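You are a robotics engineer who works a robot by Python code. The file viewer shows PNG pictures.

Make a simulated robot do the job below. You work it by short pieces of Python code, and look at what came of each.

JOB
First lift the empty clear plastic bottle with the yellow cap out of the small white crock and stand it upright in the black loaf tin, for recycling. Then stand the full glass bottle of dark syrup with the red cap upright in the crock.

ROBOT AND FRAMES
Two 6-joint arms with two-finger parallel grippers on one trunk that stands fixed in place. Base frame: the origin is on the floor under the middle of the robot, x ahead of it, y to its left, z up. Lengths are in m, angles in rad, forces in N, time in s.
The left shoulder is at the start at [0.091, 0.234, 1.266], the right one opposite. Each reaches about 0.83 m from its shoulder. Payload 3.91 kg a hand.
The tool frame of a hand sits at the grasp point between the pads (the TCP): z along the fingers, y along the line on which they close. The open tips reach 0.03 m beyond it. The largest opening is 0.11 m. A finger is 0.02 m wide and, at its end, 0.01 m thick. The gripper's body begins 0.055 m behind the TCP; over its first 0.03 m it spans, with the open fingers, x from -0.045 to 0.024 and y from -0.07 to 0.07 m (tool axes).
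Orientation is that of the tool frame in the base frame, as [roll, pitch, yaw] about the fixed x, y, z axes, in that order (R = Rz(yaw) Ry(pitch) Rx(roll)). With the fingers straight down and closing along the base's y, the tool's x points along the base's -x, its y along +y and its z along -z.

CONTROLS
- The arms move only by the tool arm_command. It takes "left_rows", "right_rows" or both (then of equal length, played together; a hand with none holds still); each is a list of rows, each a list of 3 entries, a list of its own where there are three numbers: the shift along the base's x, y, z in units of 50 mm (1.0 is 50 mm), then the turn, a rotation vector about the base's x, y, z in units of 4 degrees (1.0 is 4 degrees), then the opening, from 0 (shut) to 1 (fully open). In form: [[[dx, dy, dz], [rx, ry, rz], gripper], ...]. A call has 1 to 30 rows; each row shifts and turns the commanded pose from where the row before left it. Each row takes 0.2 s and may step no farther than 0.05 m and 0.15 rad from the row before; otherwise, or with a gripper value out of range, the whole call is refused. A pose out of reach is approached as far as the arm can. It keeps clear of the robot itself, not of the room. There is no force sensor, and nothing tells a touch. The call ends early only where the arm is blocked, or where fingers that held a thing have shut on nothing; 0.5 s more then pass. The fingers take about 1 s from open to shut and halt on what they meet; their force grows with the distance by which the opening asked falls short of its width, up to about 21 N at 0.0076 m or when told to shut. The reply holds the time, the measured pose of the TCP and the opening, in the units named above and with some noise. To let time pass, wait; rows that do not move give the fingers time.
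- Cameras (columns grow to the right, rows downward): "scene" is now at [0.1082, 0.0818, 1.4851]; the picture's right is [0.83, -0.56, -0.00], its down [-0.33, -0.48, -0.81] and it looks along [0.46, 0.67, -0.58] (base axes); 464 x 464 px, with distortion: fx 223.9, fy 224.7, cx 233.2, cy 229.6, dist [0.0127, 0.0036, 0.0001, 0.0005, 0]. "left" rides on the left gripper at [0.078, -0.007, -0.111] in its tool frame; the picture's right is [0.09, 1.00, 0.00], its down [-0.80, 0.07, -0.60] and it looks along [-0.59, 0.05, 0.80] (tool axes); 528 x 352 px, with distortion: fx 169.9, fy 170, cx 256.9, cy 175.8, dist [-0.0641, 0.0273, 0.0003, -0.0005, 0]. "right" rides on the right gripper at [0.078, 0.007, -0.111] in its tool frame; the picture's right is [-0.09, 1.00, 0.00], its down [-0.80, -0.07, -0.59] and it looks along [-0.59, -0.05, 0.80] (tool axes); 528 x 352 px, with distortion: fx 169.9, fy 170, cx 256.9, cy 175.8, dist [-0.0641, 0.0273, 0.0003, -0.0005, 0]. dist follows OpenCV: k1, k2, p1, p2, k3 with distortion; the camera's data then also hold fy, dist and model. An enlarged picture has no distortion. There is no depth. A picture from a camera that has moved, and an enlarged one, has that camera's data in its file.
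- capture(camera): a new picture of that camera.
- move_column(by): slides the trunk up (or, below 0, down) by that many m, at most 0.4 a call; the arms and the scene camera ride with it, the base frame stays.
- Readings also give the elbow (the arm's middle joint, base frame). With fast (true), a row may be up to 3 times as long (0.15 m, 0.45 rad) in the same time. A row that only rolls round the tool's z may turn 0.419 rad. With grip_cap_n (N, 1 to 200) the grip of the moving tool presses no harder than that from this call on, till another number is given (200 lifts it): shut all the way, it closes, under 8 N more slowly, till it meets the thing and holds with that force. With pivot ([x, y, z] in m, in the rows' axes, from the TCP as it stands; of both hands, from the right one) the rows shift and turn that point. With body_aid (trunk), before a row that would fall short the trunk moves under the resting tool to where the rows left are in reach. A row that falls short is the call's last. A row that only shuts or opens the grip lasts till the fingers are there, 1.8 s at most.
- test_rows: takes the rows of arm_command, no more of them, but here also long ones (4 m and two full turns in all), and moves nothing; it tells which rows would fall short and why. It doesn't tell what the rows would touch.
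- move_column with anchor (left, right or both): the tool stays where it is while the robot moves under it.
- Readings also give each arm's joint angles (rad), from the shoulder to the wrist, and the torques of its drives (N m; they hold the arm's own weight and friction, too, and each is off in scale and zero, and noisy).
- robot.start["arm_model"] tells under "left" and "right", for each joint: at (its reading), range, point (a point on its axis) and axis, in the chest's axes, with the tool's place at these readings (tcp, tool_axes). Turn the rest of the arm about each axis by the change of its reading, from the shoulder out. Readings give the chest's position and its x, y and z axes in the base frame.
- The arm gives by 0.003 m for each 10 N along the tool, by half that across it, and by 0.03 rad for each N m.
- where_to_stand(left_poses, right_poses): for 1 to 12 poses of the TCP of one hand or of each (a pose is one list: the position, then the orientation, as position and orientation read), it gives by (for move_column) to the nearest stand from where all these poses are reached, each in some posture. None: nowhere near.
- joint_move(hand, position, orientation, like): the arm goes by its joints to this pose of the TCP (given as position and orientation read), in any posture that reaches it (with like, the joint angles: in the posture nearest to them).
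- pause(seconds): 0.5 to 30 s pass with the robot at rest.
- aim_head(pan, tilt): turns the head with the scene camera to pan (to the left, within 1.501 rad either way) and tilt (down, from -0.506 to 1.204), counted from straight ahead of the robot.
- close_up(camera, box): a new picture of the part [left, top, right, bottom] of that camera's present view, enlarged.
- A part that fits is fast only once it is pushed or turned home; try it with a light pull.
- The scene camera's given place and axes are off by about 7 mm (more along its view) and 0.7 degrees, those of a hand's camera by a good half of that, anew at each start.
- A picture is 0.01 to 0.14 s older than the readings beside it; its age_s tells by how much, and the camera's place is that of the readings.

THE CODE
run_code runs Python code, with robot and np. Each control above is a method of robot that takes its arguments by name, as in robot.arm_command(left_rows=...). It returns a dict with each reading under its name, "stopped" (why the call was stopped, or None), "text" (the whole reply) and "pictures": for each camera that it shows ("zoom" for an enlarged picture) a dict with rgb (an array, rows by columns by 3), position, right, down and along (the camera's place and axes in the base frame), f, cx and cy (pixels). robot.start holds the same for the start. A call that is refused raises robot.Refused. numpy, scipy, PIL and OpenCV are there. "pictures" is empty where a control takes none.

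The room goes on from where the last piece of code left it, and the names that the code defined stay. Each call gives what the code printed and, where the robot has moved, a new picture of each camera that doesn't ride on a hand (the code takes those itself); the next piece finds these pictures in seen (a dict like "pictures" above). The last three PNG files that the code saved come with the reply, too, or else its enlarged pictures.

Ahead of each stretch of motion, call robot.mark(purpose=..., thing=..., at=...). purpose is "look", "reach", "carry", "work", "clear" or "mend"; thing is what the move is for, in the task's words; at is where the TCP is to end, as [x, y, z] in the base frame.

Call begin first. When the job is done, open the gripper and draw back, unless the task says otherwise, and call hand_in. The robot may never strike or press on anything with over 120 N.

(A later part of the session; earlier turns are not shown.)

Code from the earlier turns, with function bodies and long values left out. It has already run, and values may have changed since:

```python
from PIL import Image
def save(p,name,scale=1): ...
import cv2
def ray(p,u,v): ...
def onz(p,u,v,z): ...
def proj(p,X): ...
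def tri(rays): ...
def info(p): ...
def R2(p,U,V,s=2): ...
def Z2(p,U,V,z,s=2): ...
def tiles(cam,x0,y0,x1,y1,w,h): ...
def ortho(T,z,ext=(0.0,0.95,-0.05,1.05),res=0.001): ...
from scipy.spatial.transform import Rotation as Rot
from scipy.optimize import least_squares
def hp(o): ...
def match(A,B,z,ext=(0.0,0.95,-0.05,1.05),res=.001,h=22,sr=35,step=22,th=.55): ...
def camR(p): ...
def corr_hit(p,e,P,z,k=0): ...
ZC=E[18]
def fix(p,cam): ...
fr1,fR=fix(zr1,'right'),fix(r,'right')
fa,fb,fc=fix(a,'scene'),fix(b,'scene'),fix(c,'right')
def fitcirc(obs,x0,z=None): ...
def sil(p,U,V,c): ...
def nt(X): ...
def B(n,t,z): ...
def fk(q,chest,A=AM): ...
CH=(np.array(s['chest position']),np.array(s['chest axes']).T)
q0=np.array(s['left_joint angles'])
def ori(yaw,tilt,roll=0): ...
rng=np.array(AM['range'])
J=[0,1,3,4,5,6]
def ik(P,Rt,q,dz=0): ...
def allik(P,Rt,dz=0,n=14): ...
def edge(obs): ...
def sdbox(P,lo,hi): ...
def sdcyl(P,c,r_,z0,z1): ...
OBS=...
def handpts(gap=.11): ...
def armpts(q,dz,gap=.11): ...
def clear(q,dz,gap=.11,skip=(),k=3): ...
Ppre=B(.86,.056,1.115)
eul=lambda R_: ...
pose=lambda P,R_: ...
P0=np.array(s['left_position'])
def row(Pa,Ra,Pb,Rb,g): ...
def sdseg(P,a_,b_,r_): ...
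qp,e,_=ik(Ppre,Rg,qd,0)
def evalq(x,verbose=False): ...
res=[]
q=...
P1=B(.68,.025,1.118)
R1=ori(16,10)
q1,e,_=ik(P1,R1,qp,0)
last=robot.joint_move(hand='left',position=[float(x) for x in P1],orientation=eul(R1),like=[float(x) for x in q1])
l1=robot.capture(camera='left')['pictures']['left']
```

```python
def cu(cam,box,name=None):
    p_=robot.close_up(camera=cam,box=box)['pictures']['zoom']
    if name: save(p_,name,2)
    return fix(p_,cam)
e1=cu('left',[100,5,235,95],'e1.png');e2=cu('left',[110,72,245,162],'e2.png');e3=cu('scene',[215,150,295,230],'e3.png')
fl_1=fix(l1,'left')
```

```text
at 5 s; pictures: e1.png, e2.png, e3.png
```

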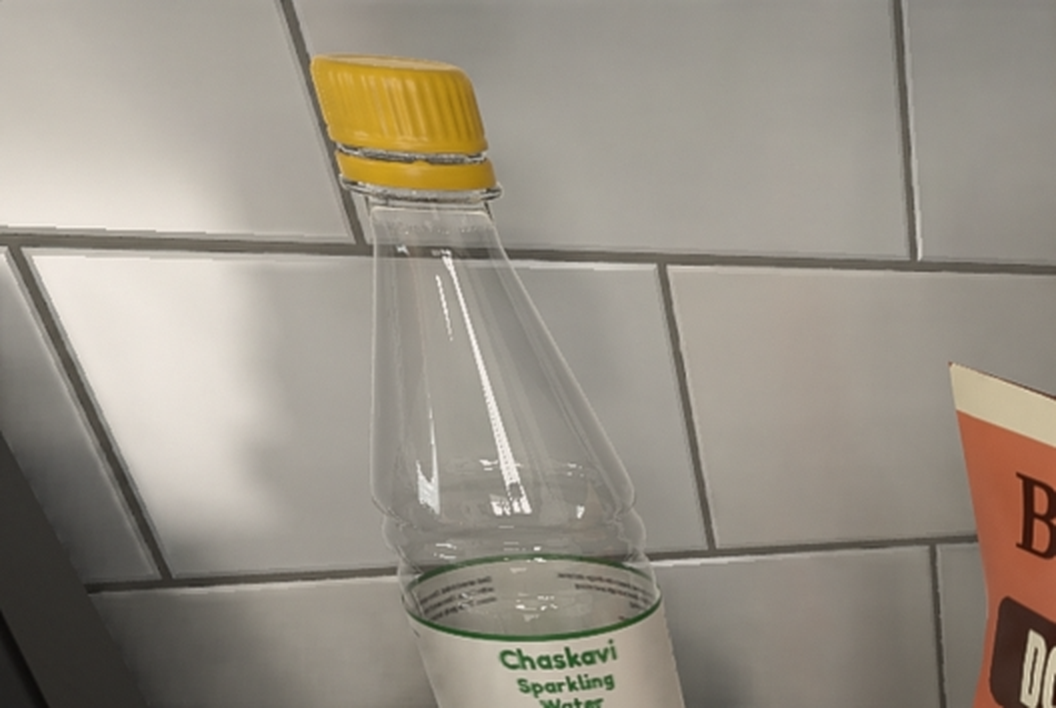

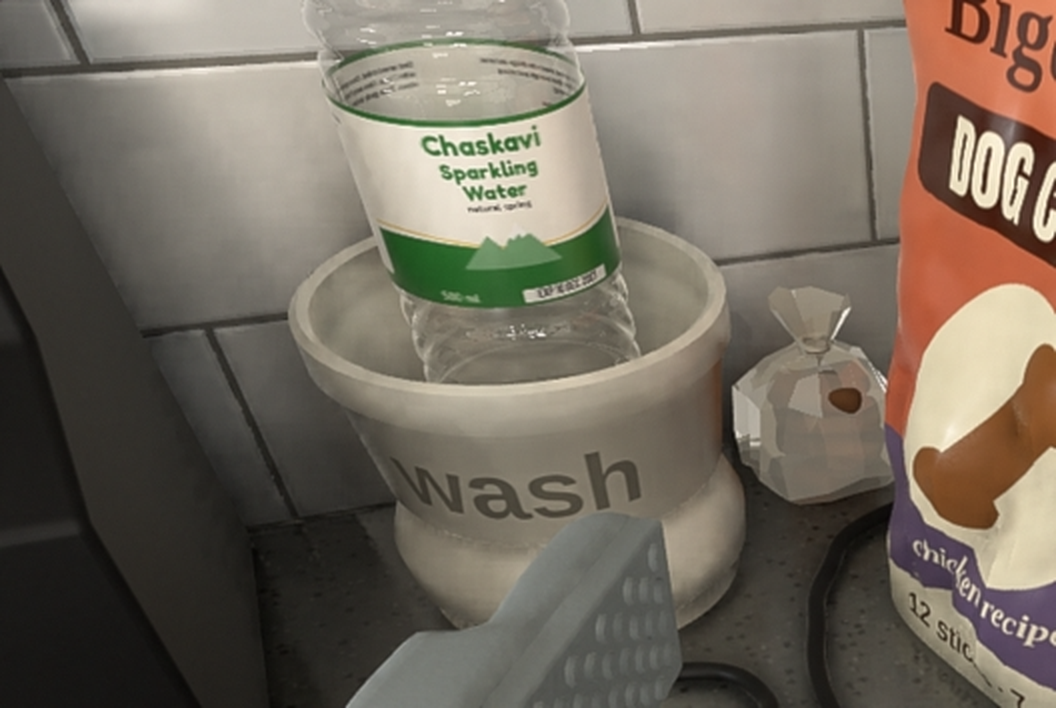

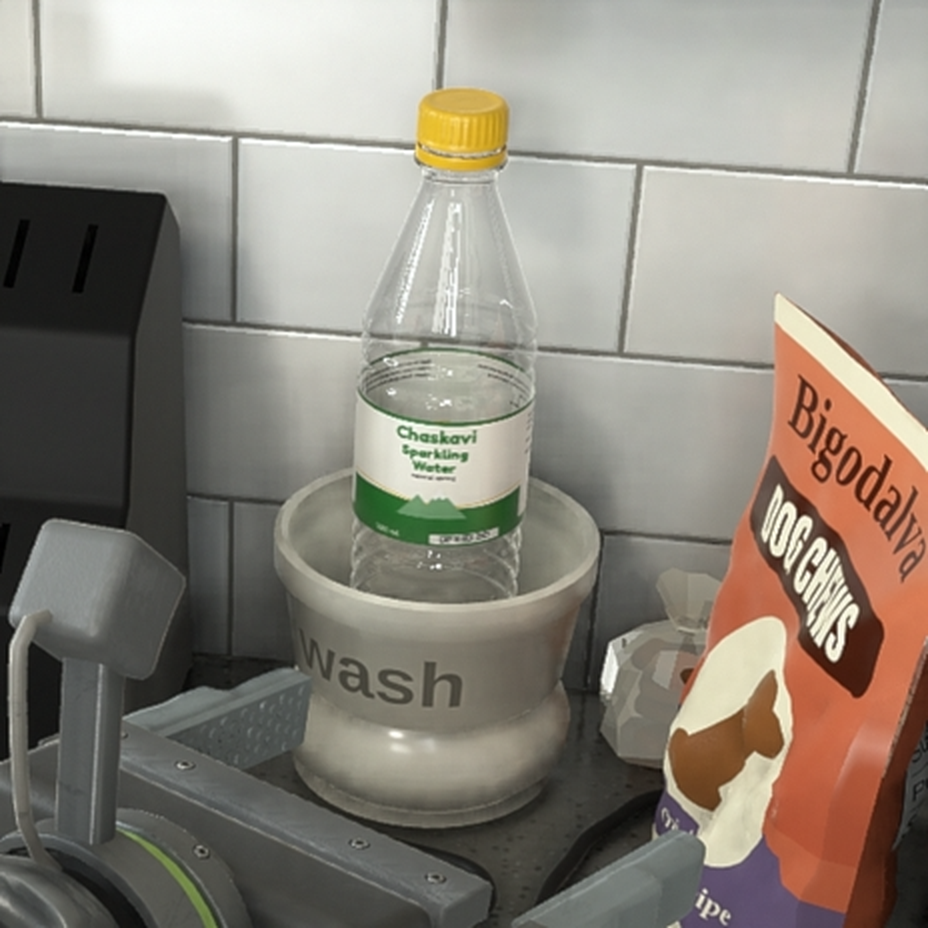

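```python
print('cap top',tri([R2(e1,389,62),R2(e3,464,100)]))
print('h',tri([R2(e2,638,499),R2(e3,459,707),R2(fr1,945,408)]),tri([R2(e2,638,499),R2(e3,459,707)]))
print('bag tip',tri([R2(e1,951,362),R2(e3,779,293)]),'bag front top',nt(tri([R2(fl_1,568,158),R2(fb,902,528)])[0]))
ro3=[(e3,274,535),(e3,300,490),(e3,345,469),(e3,540,481),(e3,599,542),(e3,560,591),(e3,450,613),(e3,330,592)]
ro2=[(e2,289,318),(e2,320,268),(e2,365,239),(e2,630,219),(e2,700,252),(e2,727,292),(e2,660,362),(e2,500,395),(e2,350,376)]
print('rim outer',fitcirc(ro3+ro2,[.68,.76,.06,1.03]),fitcirc(ro2,[.68,.76,.06],1.026),fitcirc(ro3,[.68,.76,.06],1.026))
lb=[(e1,406,598),(e1,450,567),(e1,540,556),(e1,630,570),(e1,661,598),(e1,610,630),(e1,530,638),(e1,450,629),(e3,357,385),(e3,400,353),(e3,445,349),(e3,510,366),(e3,532,393),(e3,500,418),(e3,440,423),(e3,385,411)]
print('label top',fitcirc(lb,[.68,.76,.03,1.08]))
print('base',fitcirc([(e3,310,792),(e3,380,825),(e3,440,828),(e3,500,816),(e3,540,785)],[.68,.76,.05],ZC))
print('block top right',nt(tri([R2(fl_1,171,86),R2(e3,164,194)])[0]))
```

```text
cap top (array([0.6857, 0.7575, 1.1897]), [0.0010562516629895337, 0.0010562516629893316])
h (array([0.6592, 0.7085, 0.9807]), [0.0014311466618536326, 0.0015067479981616353, 0.00056193727239007]) (array([0.6714, 0.72  , 0.9705]), [0.00025992844535301096, 0.0002599284453527149])
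bag tip (array([0.7441, 0.6563, 1.1421]), [0.001397909959992929, 0.0013979099599927085]) bag front top [ 0.8515 -0.1126  1.134 ]
rim outer (array([0.6824, 0.7543, 0.0614, 1.027 ]), np.float64(0.002459092384826521)) (array([0.6844, 0.7573, 0.0616]), np.float64(0.0012539352746764737)) (array([0.6833, 0.754 , 0.0617]), np.float64(0.0006966065804653865))
label top (array([0.6807, 0.7526, 0.0319, 1.0872]), np.float64(0.0013445766241621665))
base (array([0.686 , 0.7596, 0.0512]), np.float64(0.0005044557178070577))
block top right [1.0236 0.162  1.1471]
at 5 s; pictures: none, as the robot has not moved
```

```python
from scipy.interpolate import PchipInterpolator
cC=np.array([.684,.756]);nC,tC,_=nt(np.r_[cC,0]);print(nC,tC)
cur=np.r_[nt(P1),16,10,1.0]   # n,t,z,yaw,tilt,grip (commanded)
def path(wps,nrows,ramp=.25):
    W=np.vstack([cur]+[np.array(w,float) for w in wps])
    d=np.sqrt((np.diff(W[:,:3],axis=0)**2).sum(1)+(np.radians(np.diff(W[:,3:5],axis=0))**2).sum(1)*.2**2)+1e-6
    sv=np.r_[0,np.cumsum(d)];sv/=sv[-1];f=PchipInterpolator(sv,W)
    u=(np.arange(nrows)+.5)/nrows;v=np.sin(np.clip(np.minimum(u,1-u)/ramp,0,1)*np.pi/2);ss=np.cumsum(v)/v.sum()
    return np.vstack([cur,f(np.clip(ss,0,1))])
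def rows_of(S): return [row(B(*a_[:3]),ori(*a_[3:5]),B(*b_[:3]),ori(*b_[3:5]),np.clip(b_[5],0,1)) for a_,b_ in zip(S[:-1],S[1:])]
def sim(S,dz=0,gap=.11,skip=(),held=None,q=None,every=2):
    q=np.array(last['left_joint angles']) if q is None else q
    for i,w in enumerate(S):
        q,e,pts=ik(B(*w[:3]),ori(*w[3:5]),q,dz)
        if i%every and i!=len(S)-1: continue
        h=''
        if held:
            r_,lo,hi=held;an=np.linspace(0,2*np.pi,16);P=np.array([B(*w[:3])+[rr*np.cos(a_),rr*np.sin(a_),z] for a_ in an for z,rr in[(lo,r_),(lo/2,r_),(0,r_),(.03,r_),(hi,.017)]])
            h=sorted({n:round(float(f(P).min()),3) for n,f in OBS.items() if n not in skip}.items(),key=lambda x:x[1])[:2]
        print(i,w[:5].round(3),q[J].round(2),round(e,4),clear(q,dz,gap,skip,k=2),h)
    return q
def go(S,**kw):
    global cur,last
    last=robot.arm_command(left_rows=rows_of(S),**kw);cur=S[-1].copy()
    Rm=Rot.from_euler('xyz',last['left_orientation']).as_matrix()
    print('stopped',last['stopped'],'nt',nt(np.array(last['left_position'])),'cmd',cur,'rot err deg',Rot.from_matrix(Rm@ori(*cur[3:5]).T).as_rotvec(degrees=True).round(2),'gap',last['left_finger_gap'],'q',last['left_joint angles'],'tau',last['left_joint torques'],'chest',last['chest position'])
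S=path([[.82,tC+.002,1.10,42,19,1],[.92,tC,1.083,44,20,1],[nC-.004,tC,1.078,44,20,1]],16)
sim(S);print(robot.test_rows(left_rows=rows_of(S))['text'])
print(robot.test_rows(left_rows=rows_of(S)+[[[0,0,.5],[0,0,0],1]]*5)['text'])
```

```text
1.0179294297501507 0.05667165118940069
0 [ 0.68   0.025  1.118 16.    10.   ] [-0.42  1.49  2.24 -0.31 -0.85 -1.35] 0.0 [('tin', 0.091), ('fryer', 0.124)] 
2 [ 0.695  0.032  1.117 20.76  11.607] [-0.35  1.44  2.22 -0.19 -0.91 -1.48] 0.0 [('tin', 0.092), ('fryer', 0.115)] 
4 [ 0.734  0.046  1.112 30.862 15.022] [-0.18  1.31  2.12 -0.01 -1.04 -1.71] 0.0 [('tin', 0.091), ('bag', 0.092)] 
6 [ 0.78   0.056  1.106 38.826 17.777] [-0.01  1.19  1.96  0.06 -1.12 -1.89] 0.0 [('bag', 0.053), ('tin', 0.092)] 
8 [ 0.83   0.059  1.098 42.347 19.167] [ 0.13  1.1   1.76  0.08 -1.08 -2.03] 0.0 [('bag', 0.044), ('block', 0.062)] 
10 [ 0.885  0.057  1.088 43.718 19.854] [ 0.29  1.01  1.51  0.08 -0.97 -2.16] 0.0 [('block', 0.038), ('bag', 0.041)] 
12 [ 0.942  0.057  1.081 44.    20.   ] [ 0.45  0.95  1.21  0.08 -0.81 -2.3 ] 0.0 [('block', 0.031), ('bag', 0.031)] 
14 [ 0.993  0.057  1.078 44.    20.   ] [ 0.65  0.91  0.86  0.09 -0.62 -2.46] 0.0 [('bag', 0.029), ('block', 0.03)] 
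16 [ 1.014  0.057  1.078 44.    20.   ] [ 0.77  0.89  0.66  0.1  -0.51 -2.54] 0.0 [('bag', 0.029), ('crock', 0.029)] 
every row is in reach
every row is in reach
at 5 s; pictures: scene
```

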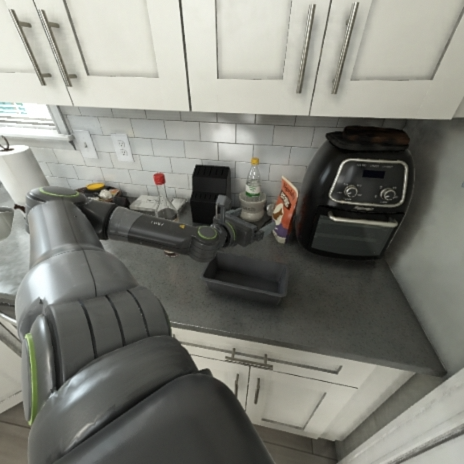

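```python
S=path([[.82,tC+.002,1.10,42,19,.88],[.92,tC,1.083,44,20,.88],[nC-.004,tC,1.078,44,20,.88]],16)
robot.mark(purpose='reach',thing='empty clear plastic bottle with the yellow cap',at=[float(x) for x in B(*S[-1,:3])])
go(S)
l2=robot.capture(camera='left')['pictures']['left'];save(l2,'l2.png',2);fl_2=fix(l2,'left')
g1=cu('scene',[195,140,305,250],'g1.png');g2=cu('right',[378,40,528,160],'g2.png')
```

```text
stopped None nt [1.0146 0.0576 1.0773] cmd [ 1.0139  0.0567  1.078  44.     20.      0.88  ] rot err deg [ 0.1  -0.   -0.26] gap 0.0979 q [0.726, 0.901, 0.0, 0.73, 0.112, -0.546, -2.522] tau [20.98, 17.55, 0.1, 6.7, -0.31, 0.92, -0.01] chest [0.0052, 0.004, 1.2623]
at 9 s; pictures: scene, l2.png, g1.png, g2.png
```

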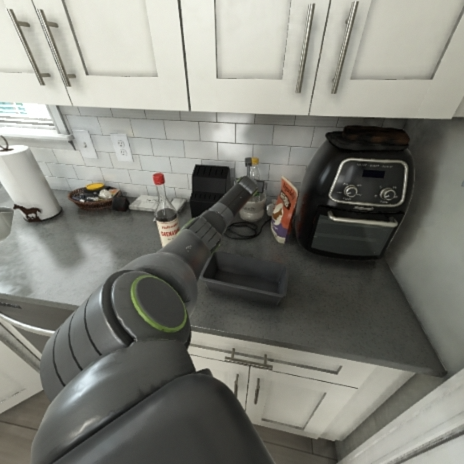

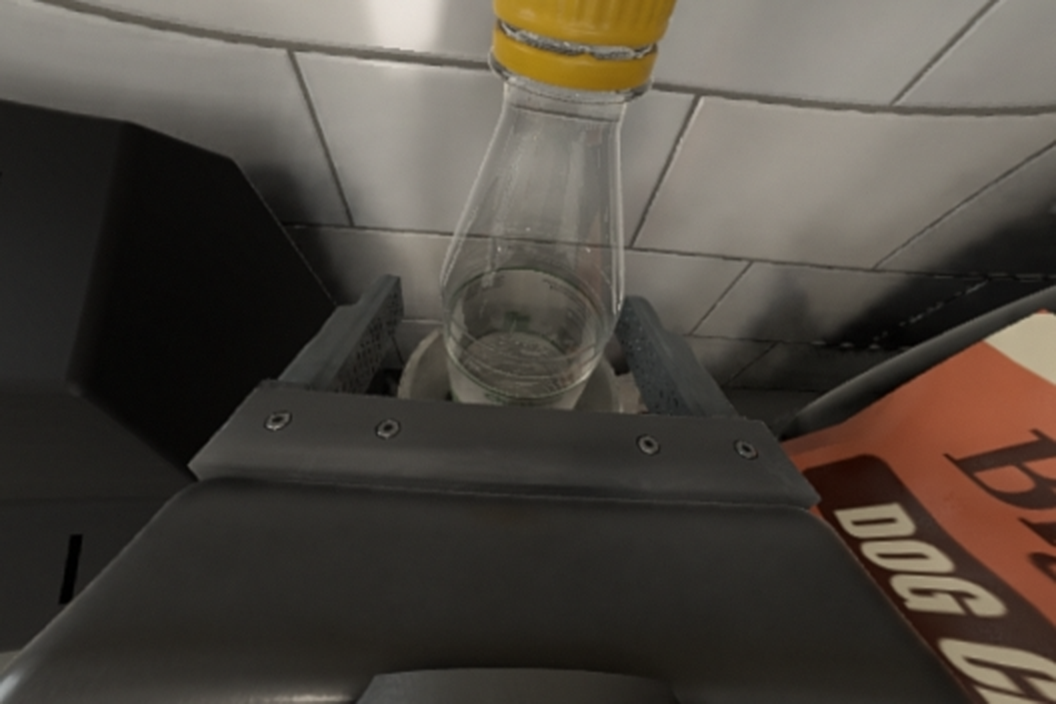

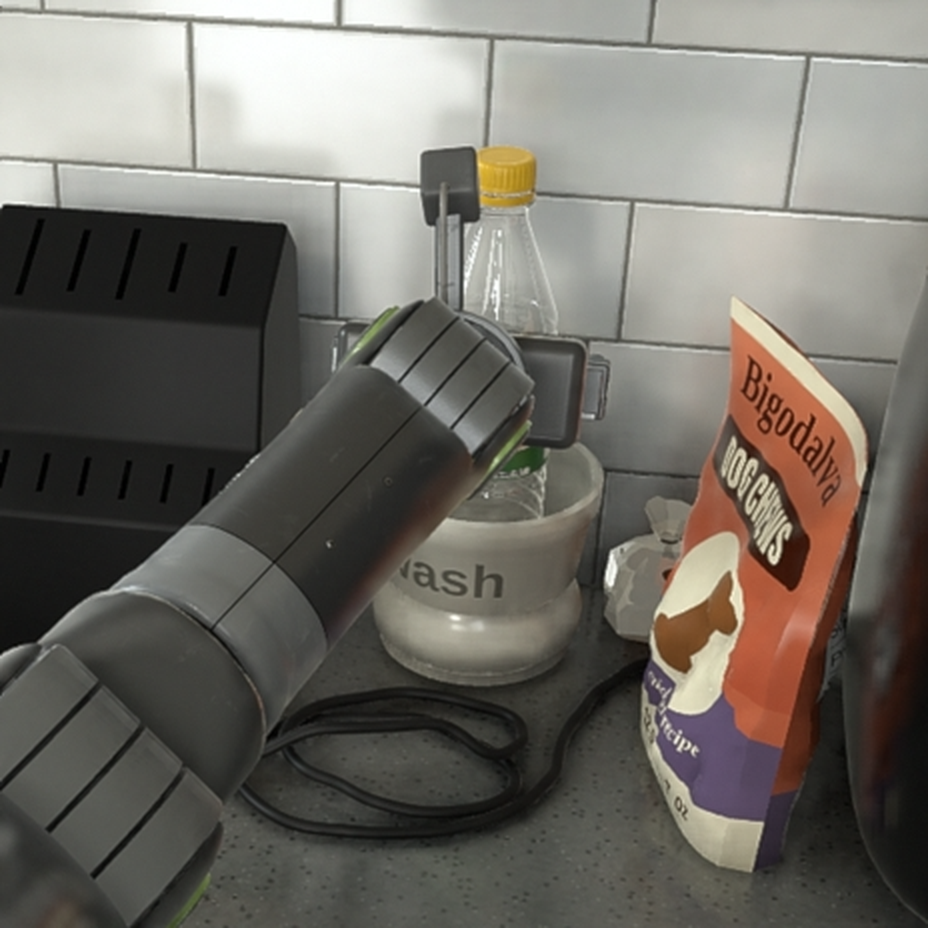

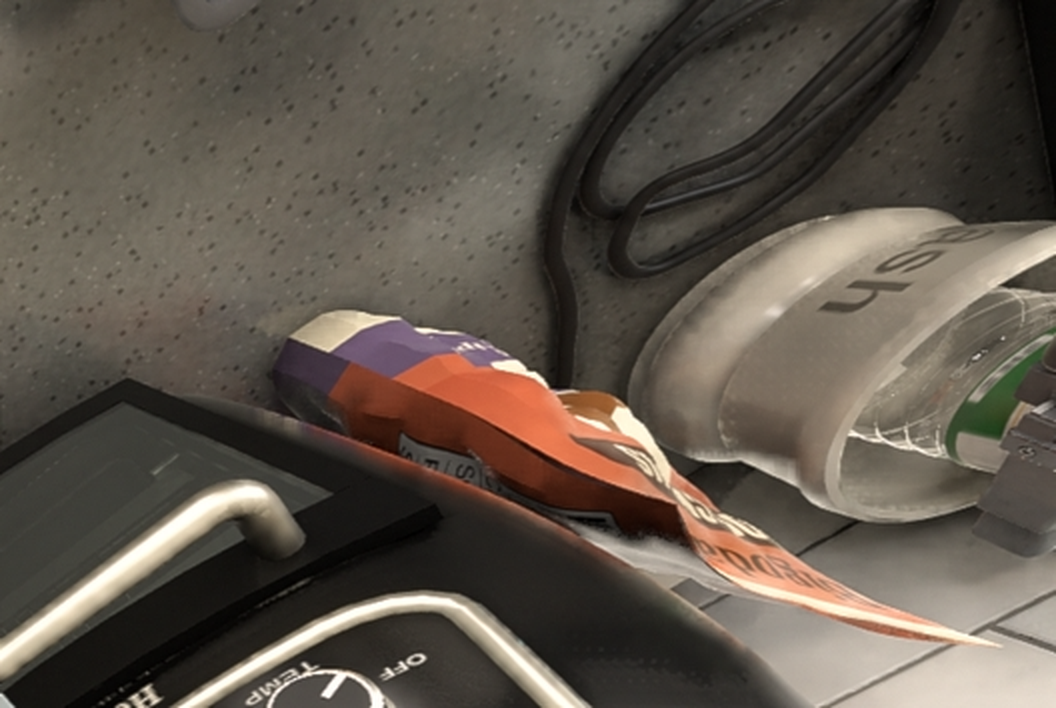

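```python
h1=cu('left',[180,110,345,220],'h1.png')
def fitcyl(obs,r_,c0):
    so=least_squares(lambda c:[sil_(p_,U,V,c)-sg*r_ for p_,U,V,sg in obs],c0);return so.x
def sil_(p_,U,V,c):
    o,d=R2(p_,U,V);d=d[:2]/np.linalg.norm(d[:2]);w=o[:2]-c;return d[0]*w[1]-d[1]*w[0]
c1=fitcyl([(fl_2,492,45,1),(fl_2,656,62,-1)],.0155,cC);print(c1,nt(np.r_[c1,0]))
print(fitcirc([(fl_2,446,322),(fl_2,470,283),(fl_2,520,267),(fl_2,575,286),(fl_2,603,335),(fl_2,575,386),(fl_2,520,398),(fl_2,462,370)],[.68,.76,.03],1.086))
```

```text
[0.6843 0.7541] [1.0168 0.0552 0.    ]
(array([0.6856, 0.7547, 0.032 ]), np.float64(0.0008226337929163885))
at 9 s; pictures: h1.png
```

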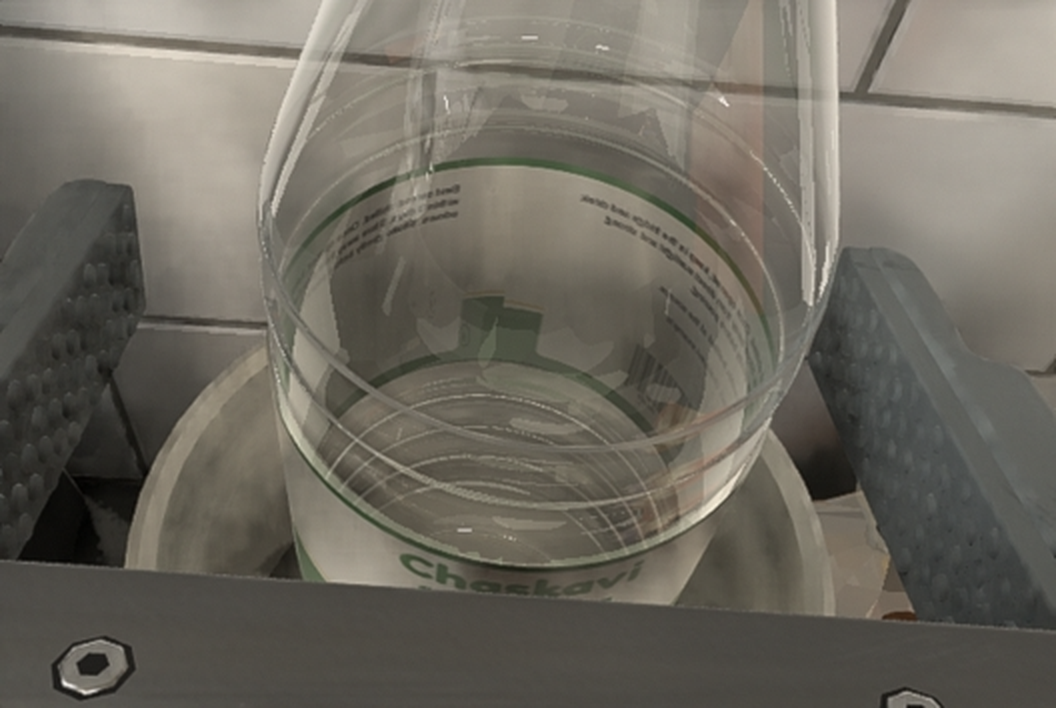

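```python
w=cur.copy();w[1]-=.002;w[5]=.72;w2=w.copy();w2[5]=0
go(np.array([cur,w,w2]),grip_cap_n=8)
l3=robot.capture(camera='left')['pictures']['left'];save(l3,'l3.png',2)
tinC=np.array([.4109,.4447,0]);tinU=np.array([.638,-.770,0]);tinV=np.array([.770,.638,0])
Pb=tinC+.05*tinU;yawT=8
Pt=nt(Pb-.003*np.array([np.cos(np.radians(yawT)),np.sin(np.radians(yawT)),0]));print(Pb,Pt)
n0,t0=cur[:2]
S=path([[n0,t0,1.13,44,20,0],[n0-.002,t0,1.175,44,20,0],[n0-.035,t0,1.202,44,20,0],[.87,.052,1.195,41,20,0],[.70,.005,1.175,22,20,0],[Pt[0],Pt[1],1.162,yawT,20,0]],28,ramp=.18)
sim(S,gap=.064,held=(.032,-.15,.112));print(robot.test_rows(left_rows=rows_of(S))['text'])
```

```text
stopped None nt [1.0152 0.0578 1.078 ] cmd [ 1.0139  0.0547  1.078  44.     20.      0.    ] rot err deg [-0.24  0.23  0.03] gap 0.0631 q [0.738, 0.897, 0.0, 0.719, 0.106, -0.552, -2.524] tau [21.12, 16.9, 0.1, 6.59, -0.26, 0.88, 0.0] chest [0.0052, 0.004, 1.2623]
[0.4428 0.4062 0.    ] [ 0.5981 -0.0207  0.    ]
0 [ 1.014  0.055  1.078 44.    20.   ] [ 0.77  0.88  0.66  0.1  -0.51 -2.54] 0.0 [('bag', 0.028), ('crock', 0.029)] [('crock', -0.028), ('counter', 0.007)]
2 [ 1.014  0.055  1.092 44.    20.   ] [ 0.77  0.9   0.69  0.12 -0.55 -2.55] 0.0 [('block', 0.033), ('bag', 0.037)] [('crock', -0.035), ('counter', 0.021)]
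4 [ 1.014  0.055  1.128 44.    20.   ] [ 0.8   0.93  0.75  0.16 -0.63 -2.6 ] 0.0 [('block', 0.033), ('wall', 0.038)] [('crock', -0.035), ('wall', 0.038)]
6 [ 1.012  0.055  1.174 44.    20.   ] [ 0.84  0.97  0.8   0.21 -0.73 -2.64] 0.0 [('block', 0.033), ('wall', 0.04)] [('crock', -0.003), ('wall', 0.04)]
8 [ 0.978  0.055  1.202 43.999 20.   ] [ 0.73  1.03  1.08  0.24 -0.91 -2.55] 0.0 [('cab', 0.024), ('bag', 0.052)] [('crock', 0.025), ('bag', 0.064)]
10 [ 0.934  0.054  1.2   43.294 20.   ] [ 0.57  1.1   1.34  0.27 -1.03 -2.42] 0.0 [('cab', 0.025), ('bag', 0.051)] [('crock', 0.023), ('bag', 0.063)]
12 [ 0.887  0.053  1.196 41.699 20.   ] [ 0.41  1.18  1.57  0.31 -1.11 -2.27] 0.0 [('cab', 0.029), ('bag', 0.053)] [('crock', 0.041), ('bag', 0.061)]
14 [ 0.843  0.049  1.193 39.407 20.   ] [ 0.28  1.27  1.76  0.34 -1.14 -2.13] 0.0 [('cab', 0.033), ('bag', 0.067)] [('bag', 0.06), ('cab', 0.078)]
16 [ 0.802  0.039  1.188 35.385 20.   ] [ 0.15  1.37  1.92  0.37 -1.13 -2.  ] 0.0 [('cab', 0.043), ('bag', 0.057)] [('bag', 0.067), ('cab', 0.083)]
18 [ 0.762  0.025  1.183 30.247 20.   ] [ 0.04  1.47  2.06  0.37 -1.09 -1.86] 0.0 [('cab', 0.068), ('bag', 0.071)] [('tin', 0.065), ('bag', 0.078)]
20 [ 0.721  0.011  1.178 24.778 20.   ] [-0.08  1.58  2.18  0.33 -1.03 -1.7 ] 0.0 [('fryer', 0.092), ('cab', 0.099)] [('tin', 0.037), ('cab', 0.094)]
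22 [ 0.681  0.     1.173 19.609 20.   ] [-0.26  1.8   2.3   0.19 -0.97 -1.38] 0.0 [('fryer', 0.112), ('cab', 0.132)] [('tin', 0.031), ('counter', 0.102)]
24 [ 0.642 -0.01   1.168 14.253 20.   ] [-0.34  1.87  2.41  0.08 -0.99 -1.25] 0.004 [('fryer', 0.129), ('tin', 0.15)] [('tin', 0.026), ('counter', 0.097)]
26 [ 0.61  -0.018  1.164  9.753 20.   ] [-0.38  1.87  2.49  0.01 -1.01 -1.24] 0.0056 [('fryer', 0.14), ('tin', 0.146)] [('tin', 0.022), ('counter', 0.093)]
28 [ 0.598 -0.021  1.162  8.    20.   ] [-0.4   1.89  2.51 -0.03 -1.   -1.2 ] 0.0061 [('tin', 0.143), ('fryer', 0.144)] [('tin', 0.02), ('counter', 0.091)]
left hand would fall short: row 22, 23, 24, 25, 26 (row 22: the arm can't take that pose from this posture; short by 0.003 m and 0.0 rad; the last pose is in reach with the trunk moved by 0.05 m; with body_aid the robot looks for a place from which the rows are in reach)
at 11 s; pictures: scene, l3.png
```

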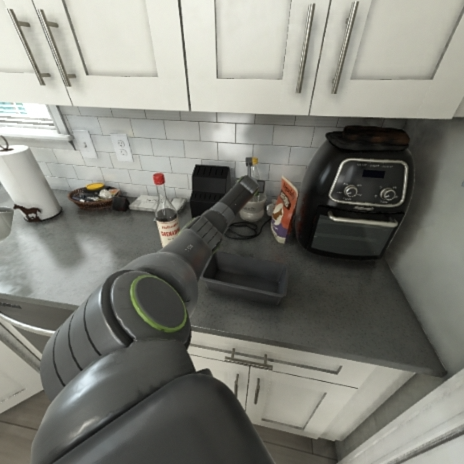

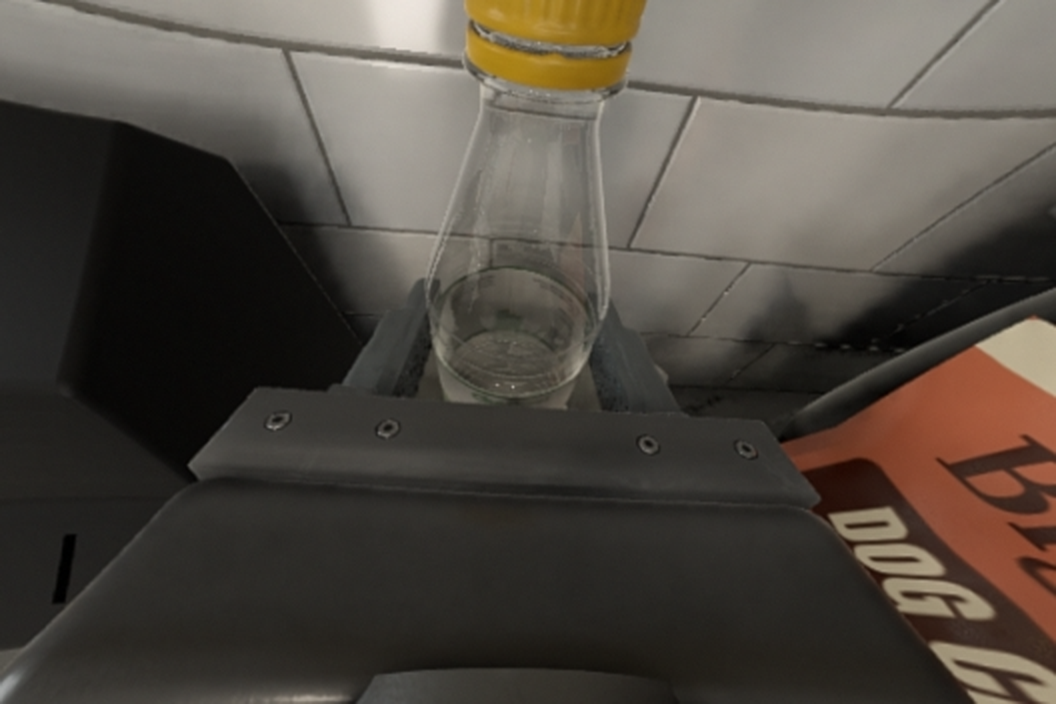

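```python
robot.mark(purpose='carry',thing='empty clear plastic bottle with the yellow cap',at=[float(x) for x in B(Pt[0],Pt[1],1.045)])
last=robot.move_column(by=0.06);print(last['text'])
cur[2]+=.06;DZ=.06
S=path([[n0-.001,t0,1.172,44,20,0],[n0-.03,t0,1.195,44,20,0],[.87,.052,1.19,41,20,0],[.70,.005,1.172,22,20,0],[Pt[0],Pt[1],1.16,yawT,20,0]],24,ramp=.2)
sim(S,DZ,gap=.064,held=(.032,-.15,.112));print(robot.test_rows(left_rows=rows_of(S))['text'])
g2=cu('right',[408,60,528,160],'g2.png');g1=cu('scene',[195,120,305,230],'g1.png')
```

```text
t: 12.6
left_position: [0.6826, 0.7525, 1.1372]
left_orientation: [3.139, -1.216, 0.769]
left_finger_gap: 0.0631
left_joint angles: [0.733, 0.895, 0.0, 0.726, 0.105, -0.555, -2.519]
left_joint torques: [21.38, 18.64, -0.32, 7.37, -0.23, 0.98, -0.03]
left_elbow: [0.2931, 0.4833, 1.1905]
right_position: [0.5993, 0.0855, 1.4138]
right_orientation: [-3.138, -0.005, 3.141]
right_finger_gap: 0.11
right_joint angles: [2.142, -0.122, 0.0, 0.028, 0.482, -2.002, 0.56]
right_joint torques: [24.83, 10.59, 0.29, 6.37, -0.03, -0.1, -0.18]
right_elbow: [0.358, -0.0564, 1.5016]
trunk travel left (down, up): [-0.817, 0.123]
chest position: [0.0067, 0.0043, 1.3218]
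chest axes: [[1.0, 0.0, -0.0051], [0.0, 1.0, -0.0034], [0.0051, 0.0034, 1.0]]
head pan, tilt: [0.972, 0.616]
0 [ 1.014  0.055  1.138 44.    20.   ] [ 0.77  0.88  0.66  0.1  -0.51 -2.54] 0.0 [('block', 0.033), ('wall', 0.038)] [('crock', -0.035), ('wall', 0.038)]
2 [ 1.014  0.055  1.155 44.    20.   ] [ 0.77  0.9   0.69  0.12 -0.56 -2.56] 0.0 [('block', 0.033), ('wall', 0.038)] [('crock', -0.022), ('wall', 0.038)]
4 [ 1.     0.055  1.188 44.    20.   ] [ 0.73  0.95  0.87  0.16 -0.7  -2.54] 0.0 [('cab', 0.037), ('block', 0.037)] [('crock', 0.011), ('wall', 0.052)]
6 [ 0.955  0.054  1.194 43.7   20.   ] [ 0.55  1.    1.19  0.17 -0.87 -2.4 ] 0.0 [('cab', 0.031), ('bag', 0.047)] [('crock', 0.017), ('bag', 0.063)]
8 [ 0.906  0.053  1.192 42.358 20.   ] [ 0.38  1.06  1.45  0.19 -0.98 -2.27] 0.0 [('cab', 0.033), ('bag', 0.047)] [('crock', 0.023), ('bag', 0.061)]
10 [ 0.858  0.051  1.189 40.427 20.   ] [ 0.24  1.13  1.67  0.2  -1.05 -2.14] 0.0 [('cab', 0.036), ('bag', 0.067)] [('bag', 0.059), ('crock', 0.066)]
12 [ 0.814  0.043  1.185 36.792 20.   ] [ 0.12  1.19  1.84  0.2  -1.08 -2.04] 0.0 [('cab', 0.042), ('bag', 0.058)] [('bag', 0.063), ('cab', 0.086)]
14 [ 0.772  0.029  1.181 31.631 20.   ] [ 0.02  1.24  1.99  0.2  -1.07 -1.97] 0.0 [('cab', 0.064), ('bag', 0.064)] [('tin', 0.071), ('bag', 0.074)]
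16 [ 0.73   0.014  1.175 25.876 20.   ] [-0.07  1.27  2.12  0.18 -1.05 -1.91] 0.0 [('fryer', 0.091), ('cab', 0.094)] [('tin', 0.038), ('bag', 0.095)]
18 [ 0.687  0.002  1.171 20.394 20.   ] [-0.15  1.3   2.25  0.14 -1.03 -1.86] 0.0 [('fryer', 0.107), ('cab', 0.128)] [('tin', 0.029), ('counter', 0.1)]
20 [ 0.645 -0.009  1.166 14.79  20.   ] [-0.22  1.31  2.35  0.1  -1.01 -1.83] 0.0 [('fryer', 0.129), ('tin', 0.15)] [('tin', 0.024), ('counter', 0.095)]
22 [ 0.611 -0.017  1.162  9.926 20.   ] [-0.28  1.29  2.44  0.06 -0.98 -1.85] 0.0 [('fryer', 0.143), ('tin', 0.146)] [('tin', 0.02), ('counter', 0.091)]
24 [ 0.598 -0.021  1.16   8.    20.   ] [-0.3   1.28  2.46  0.05 -0.97 -1.86] 0.0 [('tin', 0.145), ('fryer', 0.149)] [('tin', 0.018), ('counter', 0.089)]
every row is in reach
at 13 s; pictures: scene, g2.png, g1.png
```

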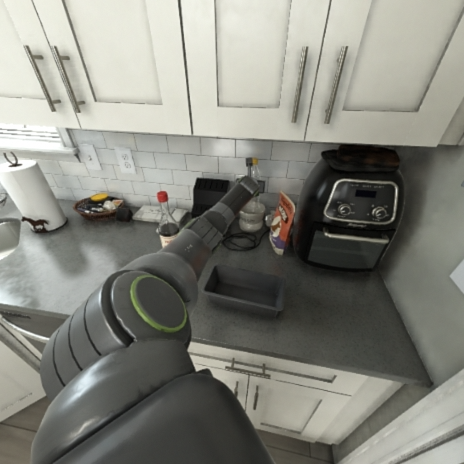

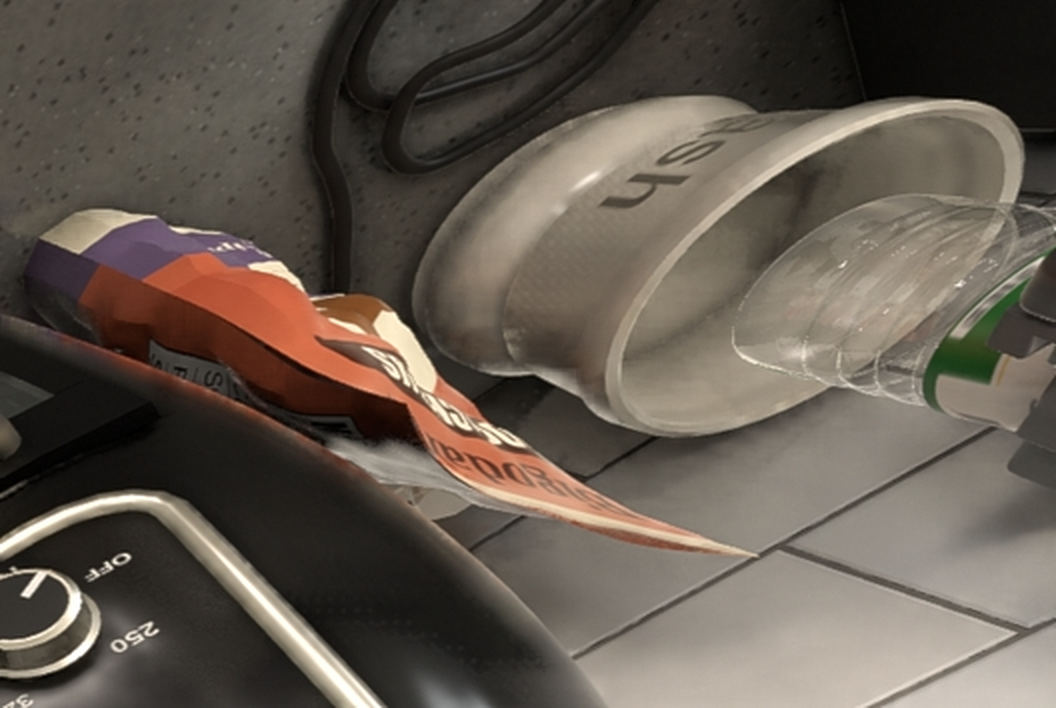

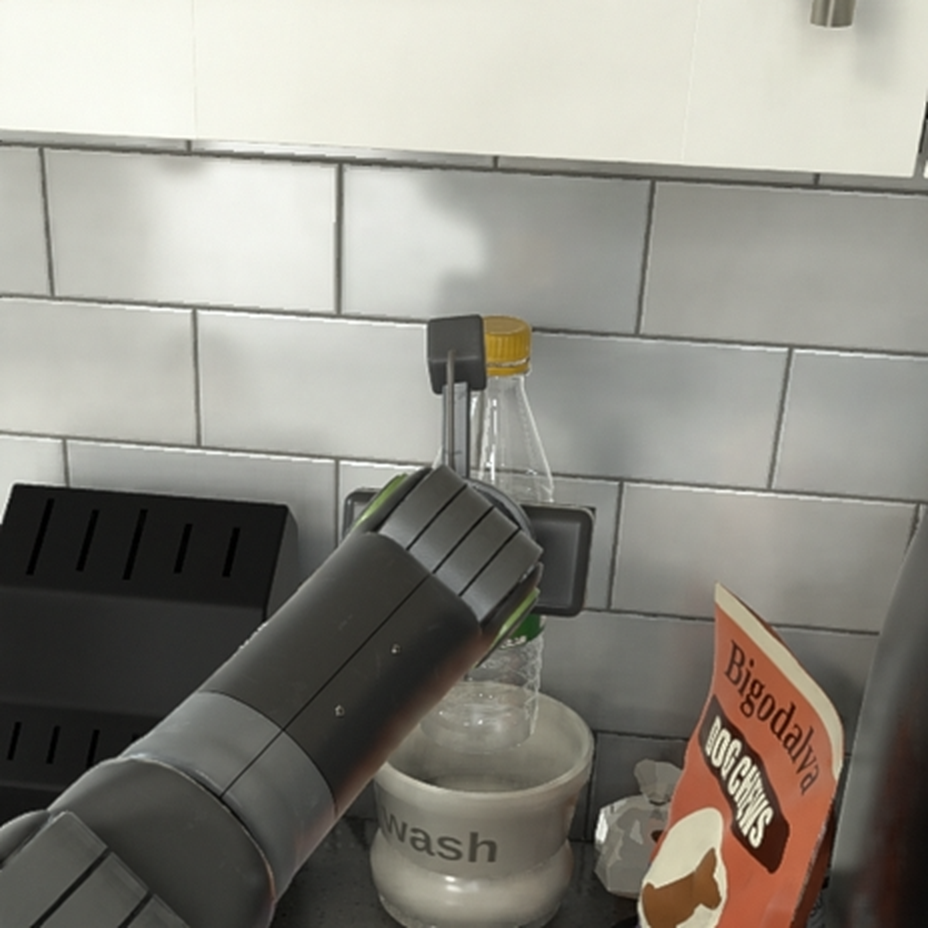

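```python
cP=B(1.018,.056,0)[:2]
def circ(c,r_,z,n=80): an=np.linspace(0,2*np.pi,n);return np.c_[c[0]+r_*np.cos(an),c[1]+r_*np.sin(an),np.full(n,z)]
def overlay(p_,curves,name):
    im=cv2.resize(np.asarray(p_['rgb']).astype(np.uint8),None,fx=2,fy=2,interpolation=cv2.INTER_CUBIC)
    for P,col in curves:
        for u,v in (proj(p_,P)+.5)*2-.5: cv2.circle(im,(int(round(u)),int(round(v))),1,col,-1)
    Image.fromarray(im).save(name)
for rr in(.027,.029,.031):
    obs=[(g2,733,335),(g2,748,292),(g2,800,240),(g2,870,202),(g1,480,751),(g1,515,742),(g1,450,743)]
    so=least_squares(lambda x:[np.linalg.norm(Z2(p_,U,V,x[2])[:2]-x[:2])-rr for p_,U,V in obs]+list(.3*(x[:2]-cP)),np.r_[cP,1.03]);print(rr,so.x,so.fun)
g3=cu('scene',[215,175,291,251]);g4=cu('right',[440,62,528,122])
cv_=[(circ(cP,.029,1.035),(255,0,0)),(circ(cC,.062,1.026),(0,255,0)),(circ(cC,.046,.975),(0,0,255))]
overlay(g3,cv_,'g3.png');overlay(g4,cv_,'g4.png')
```

```text
0.027 [0.6831 0.7554 1.0344] [ 0.0004 -0.0008 -0.0011  0.001   0.0018  0.0001 -0.0011 -0.0004 -0.0001]
0.029 [0.6836 0.7568 1.035 ] [-0.0004 -0.0006 -0.0009  0.0001  0.0023  0.0001 -0.0012 -0.0003  0.0004]
0.031 [0.6841 0.7582 1.0356] [-0.0011 -0.0005 -0.0007 -0.0006  0.0027  0.0002 -0.0013 -0.0001  0.0008]
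at 13 s; pictures: g3.png, g4.png
```

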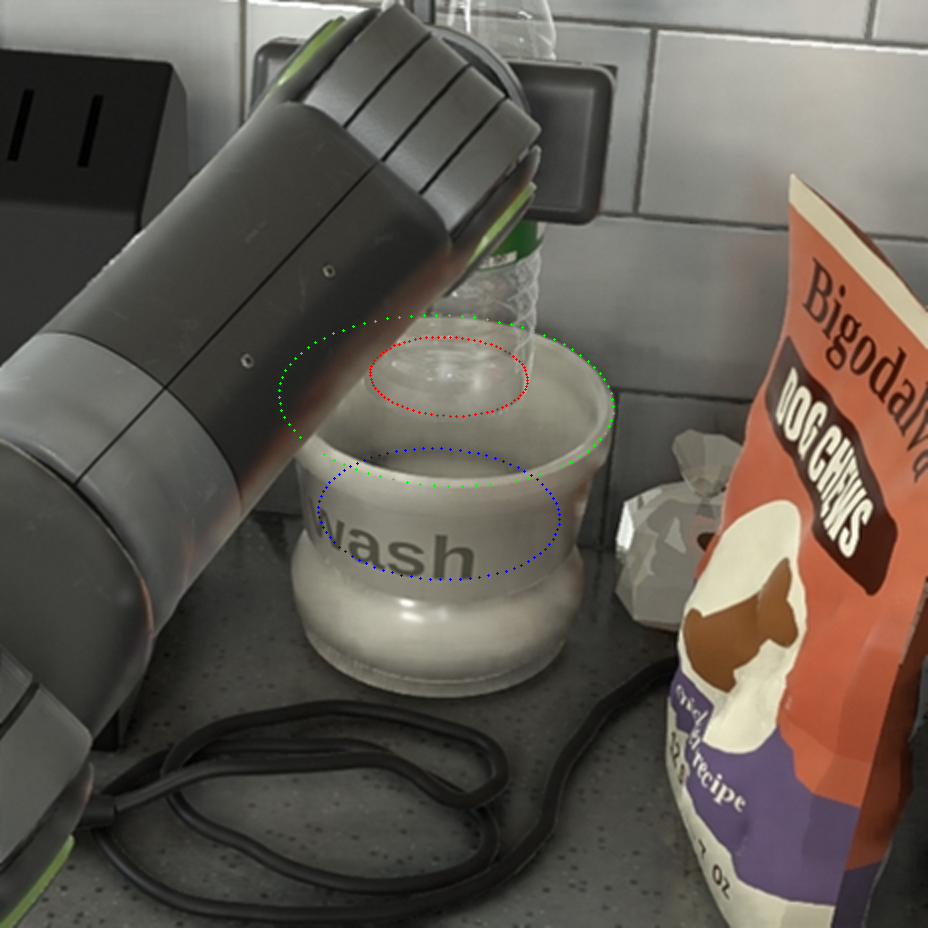

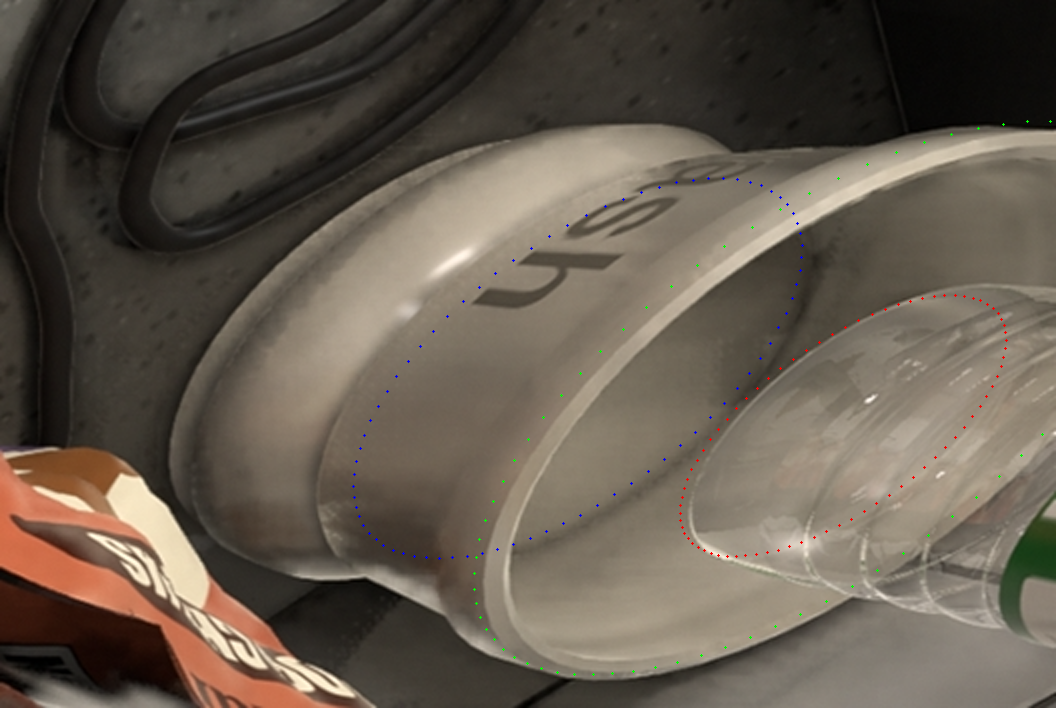

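```python
S=path([[n0-.004,t0,1.15,44,20,0],[n0-.04,t0,1.162,44,20,0],[.87,.052,1.162,41,20,0],[.72,.012,1.15,24,20,0],[Pt[0]+.022,Pt[1]+.004,1.128,yawT+2,20,0],[Pt[0],Pt[1],1.095,yawT,20,0],[Pt[0],Pt[1],1.06,yawT,20,0]],28,ramp=.25)
sim(S,DZ,gap=.064,held=(.032,-.103,.112),every=2);tr=robot.test_rows(left_rows=rows_of(S))['text'];print(tr)
if 'every row' in tr:
    robot.mark(purpose='carry',thing='empty clear plastic bottle with the yellow cap',at=[float(x) for x in B(Pt[0],Pt[1],1.026)])
    go(S)
    l4=robot.capture(camera='left')['pictures']['left'];save(l4,'l4.png',2);fl_4=fix(l4,'left')
    g1=cu('scene',[195,215,315,335],'g1.png');g2=cu('right',[330,0,465,90],'g2.png')
```

```text
0 [ 1.014  0.055  1.138 44.    20.   ] [ 0.77  0.88  0.66  0.1  -0.51 -2.54] 0.0 [('block', 0.033), ('wall', 0.038)] [('crock', 0.008), ('wall', 0.038)]
2 [ 1.011  0.055  1.148 44.    20.   ] [ 0.75  0.9   0.71  0.11 -0.56 -2.54] 0.0 [('block', 0.033), ('bag', 0.039)] [('crock', 0.018), ('wall', 0.041)]
4 [ 0.988  0.055  1.16  44.    20.   ] [ 0.65  0.93  0.93  0.12 -0.69 -2.46] 0.0 [('bag', 0.039), ('block', 0.04)] [('crock', 0.03), ('wall', 0.064)]
6 [ 0.947  0.054  1.162 43.72  20.   ] [ 0.49  0.97  1.21  0.12 -0.83 -2.35] 0.0 [('bag', 0.04), ('block', 0.057)] [('crock', 0.032), ('bag', 0.065)]
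8 [ 0.902  0.053  1.162 42.355 20.   ] [ 0.34  1.02  1.45  0.13 -0.94 -2.24] 0.0 [('bag', 0.04), ('cab', 0.064)] [('crock', 0.038), ('bag', 0.064)]
10 [ 0.858  0.051  1.162 40.375 20.   ] [ 0.22  1.08  1.64  0.14 -1.01 -2.14] 0.0 [('bag', 0.059), ('cab', 0.064)] [('bag', 0.062), ('crock', 0.072)]
12 [ 0.817  0.043  1.16  36.738 20.   ] [ 0.11  1.13  1.81  0.15 -1.03 -2.06] 0.0 [('bag', 0.054), ('cab', 0.066)] [('bag', 0.064), ('cab', 0.111)]
14 [ 0.777  0.031  1.157 31.71  20.   ] [ 0.01  1.16  1.95  0.15 -1.03 -2.  ] 0.0 [('bag', 0.054), ('cab', 0.081)] [('bag', 0.073), ('tin', 0.09)]
16 [ 0.737  0.017  1.152 26.275 20.   ] [-0.07  1.19  2.07  0.13 -1.01 -1.96] 0.0 [('bag', 0.084), ('fryer', 0.091)] [('tin', 0.063), ('bag', 0.09)]
18 [ 0.697  0.005  1.147 20.913 20.   ] [-0.15  1.2   2.19  0.1  -0.98 -1.93] 0.0 [('fryer', 0.102), ('bag', 0.123)] [('tin', 0.052), ('bag', 0.119)]
20 [ 0.656 -0.007  1.14  14.827 20.   ] [-0.23  1.19  2.29  0.07 -0.94 -1.93] 0.0 [('fryer', 0.122), ('tin', 0.125)] [('tin', 0.045), ('counter', 0.116)]
22 [ 0.622 -0.016  1.129 10.161 20.   ] [-0.28  1.12  2.36  0.04 -0.91 -2.  ] 0.0 [('tin', 0.113), ('fryer', 0.138)] [('tin', 0.034), ('counter', 0.105)]
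24 [ 0.598 -0.021  1.097  8.014 20.   ] [-0.32  0.95  2.36 -0.   -0.85 -2.16] 0.0 [('tin', 0.082), ('fryer', 0.148)] [('tin', 0.002), ('counter', 0.073)]
26 [ 0.598 -0.021  1.071  8.    20.   ] [-0.34  0.84  2.3  -0.02 -0.78 -2.26] 0.0 [('tin', 0.055), ('counter', 0.126)] [('tin', -0.024), ('counter', 0.047)]
28 [ 0.598 -0.021  1.06   8.    20.   ] [-0.34  0.8   2.28 -0.03 -0.75 -2.29] 0.0 [('tin', 0.045), ('counter', 0.116)] [('tin', -0.035), ('counter', 0.036)]
every row is in reach
stopped None nt [ 0.5976 -0.0226  1.0611] cmd [ 0.5981 -0.0207  1.06    8.     20.      0.    ] rot err deg [-0.2  -0.05 -0.03] gap 0.0631 q [-0.347, 0.798, 0.0, 2.293, -0.037, -0.763, -2.283] tau [3.85, 11.0, -0.11, 6.38, -0.46, 0.84, -0.03] chest [0.0044, 0.0037, 1.3227]
at 19 s; pictures: scene, l4.png, g1.png, g2.png
```

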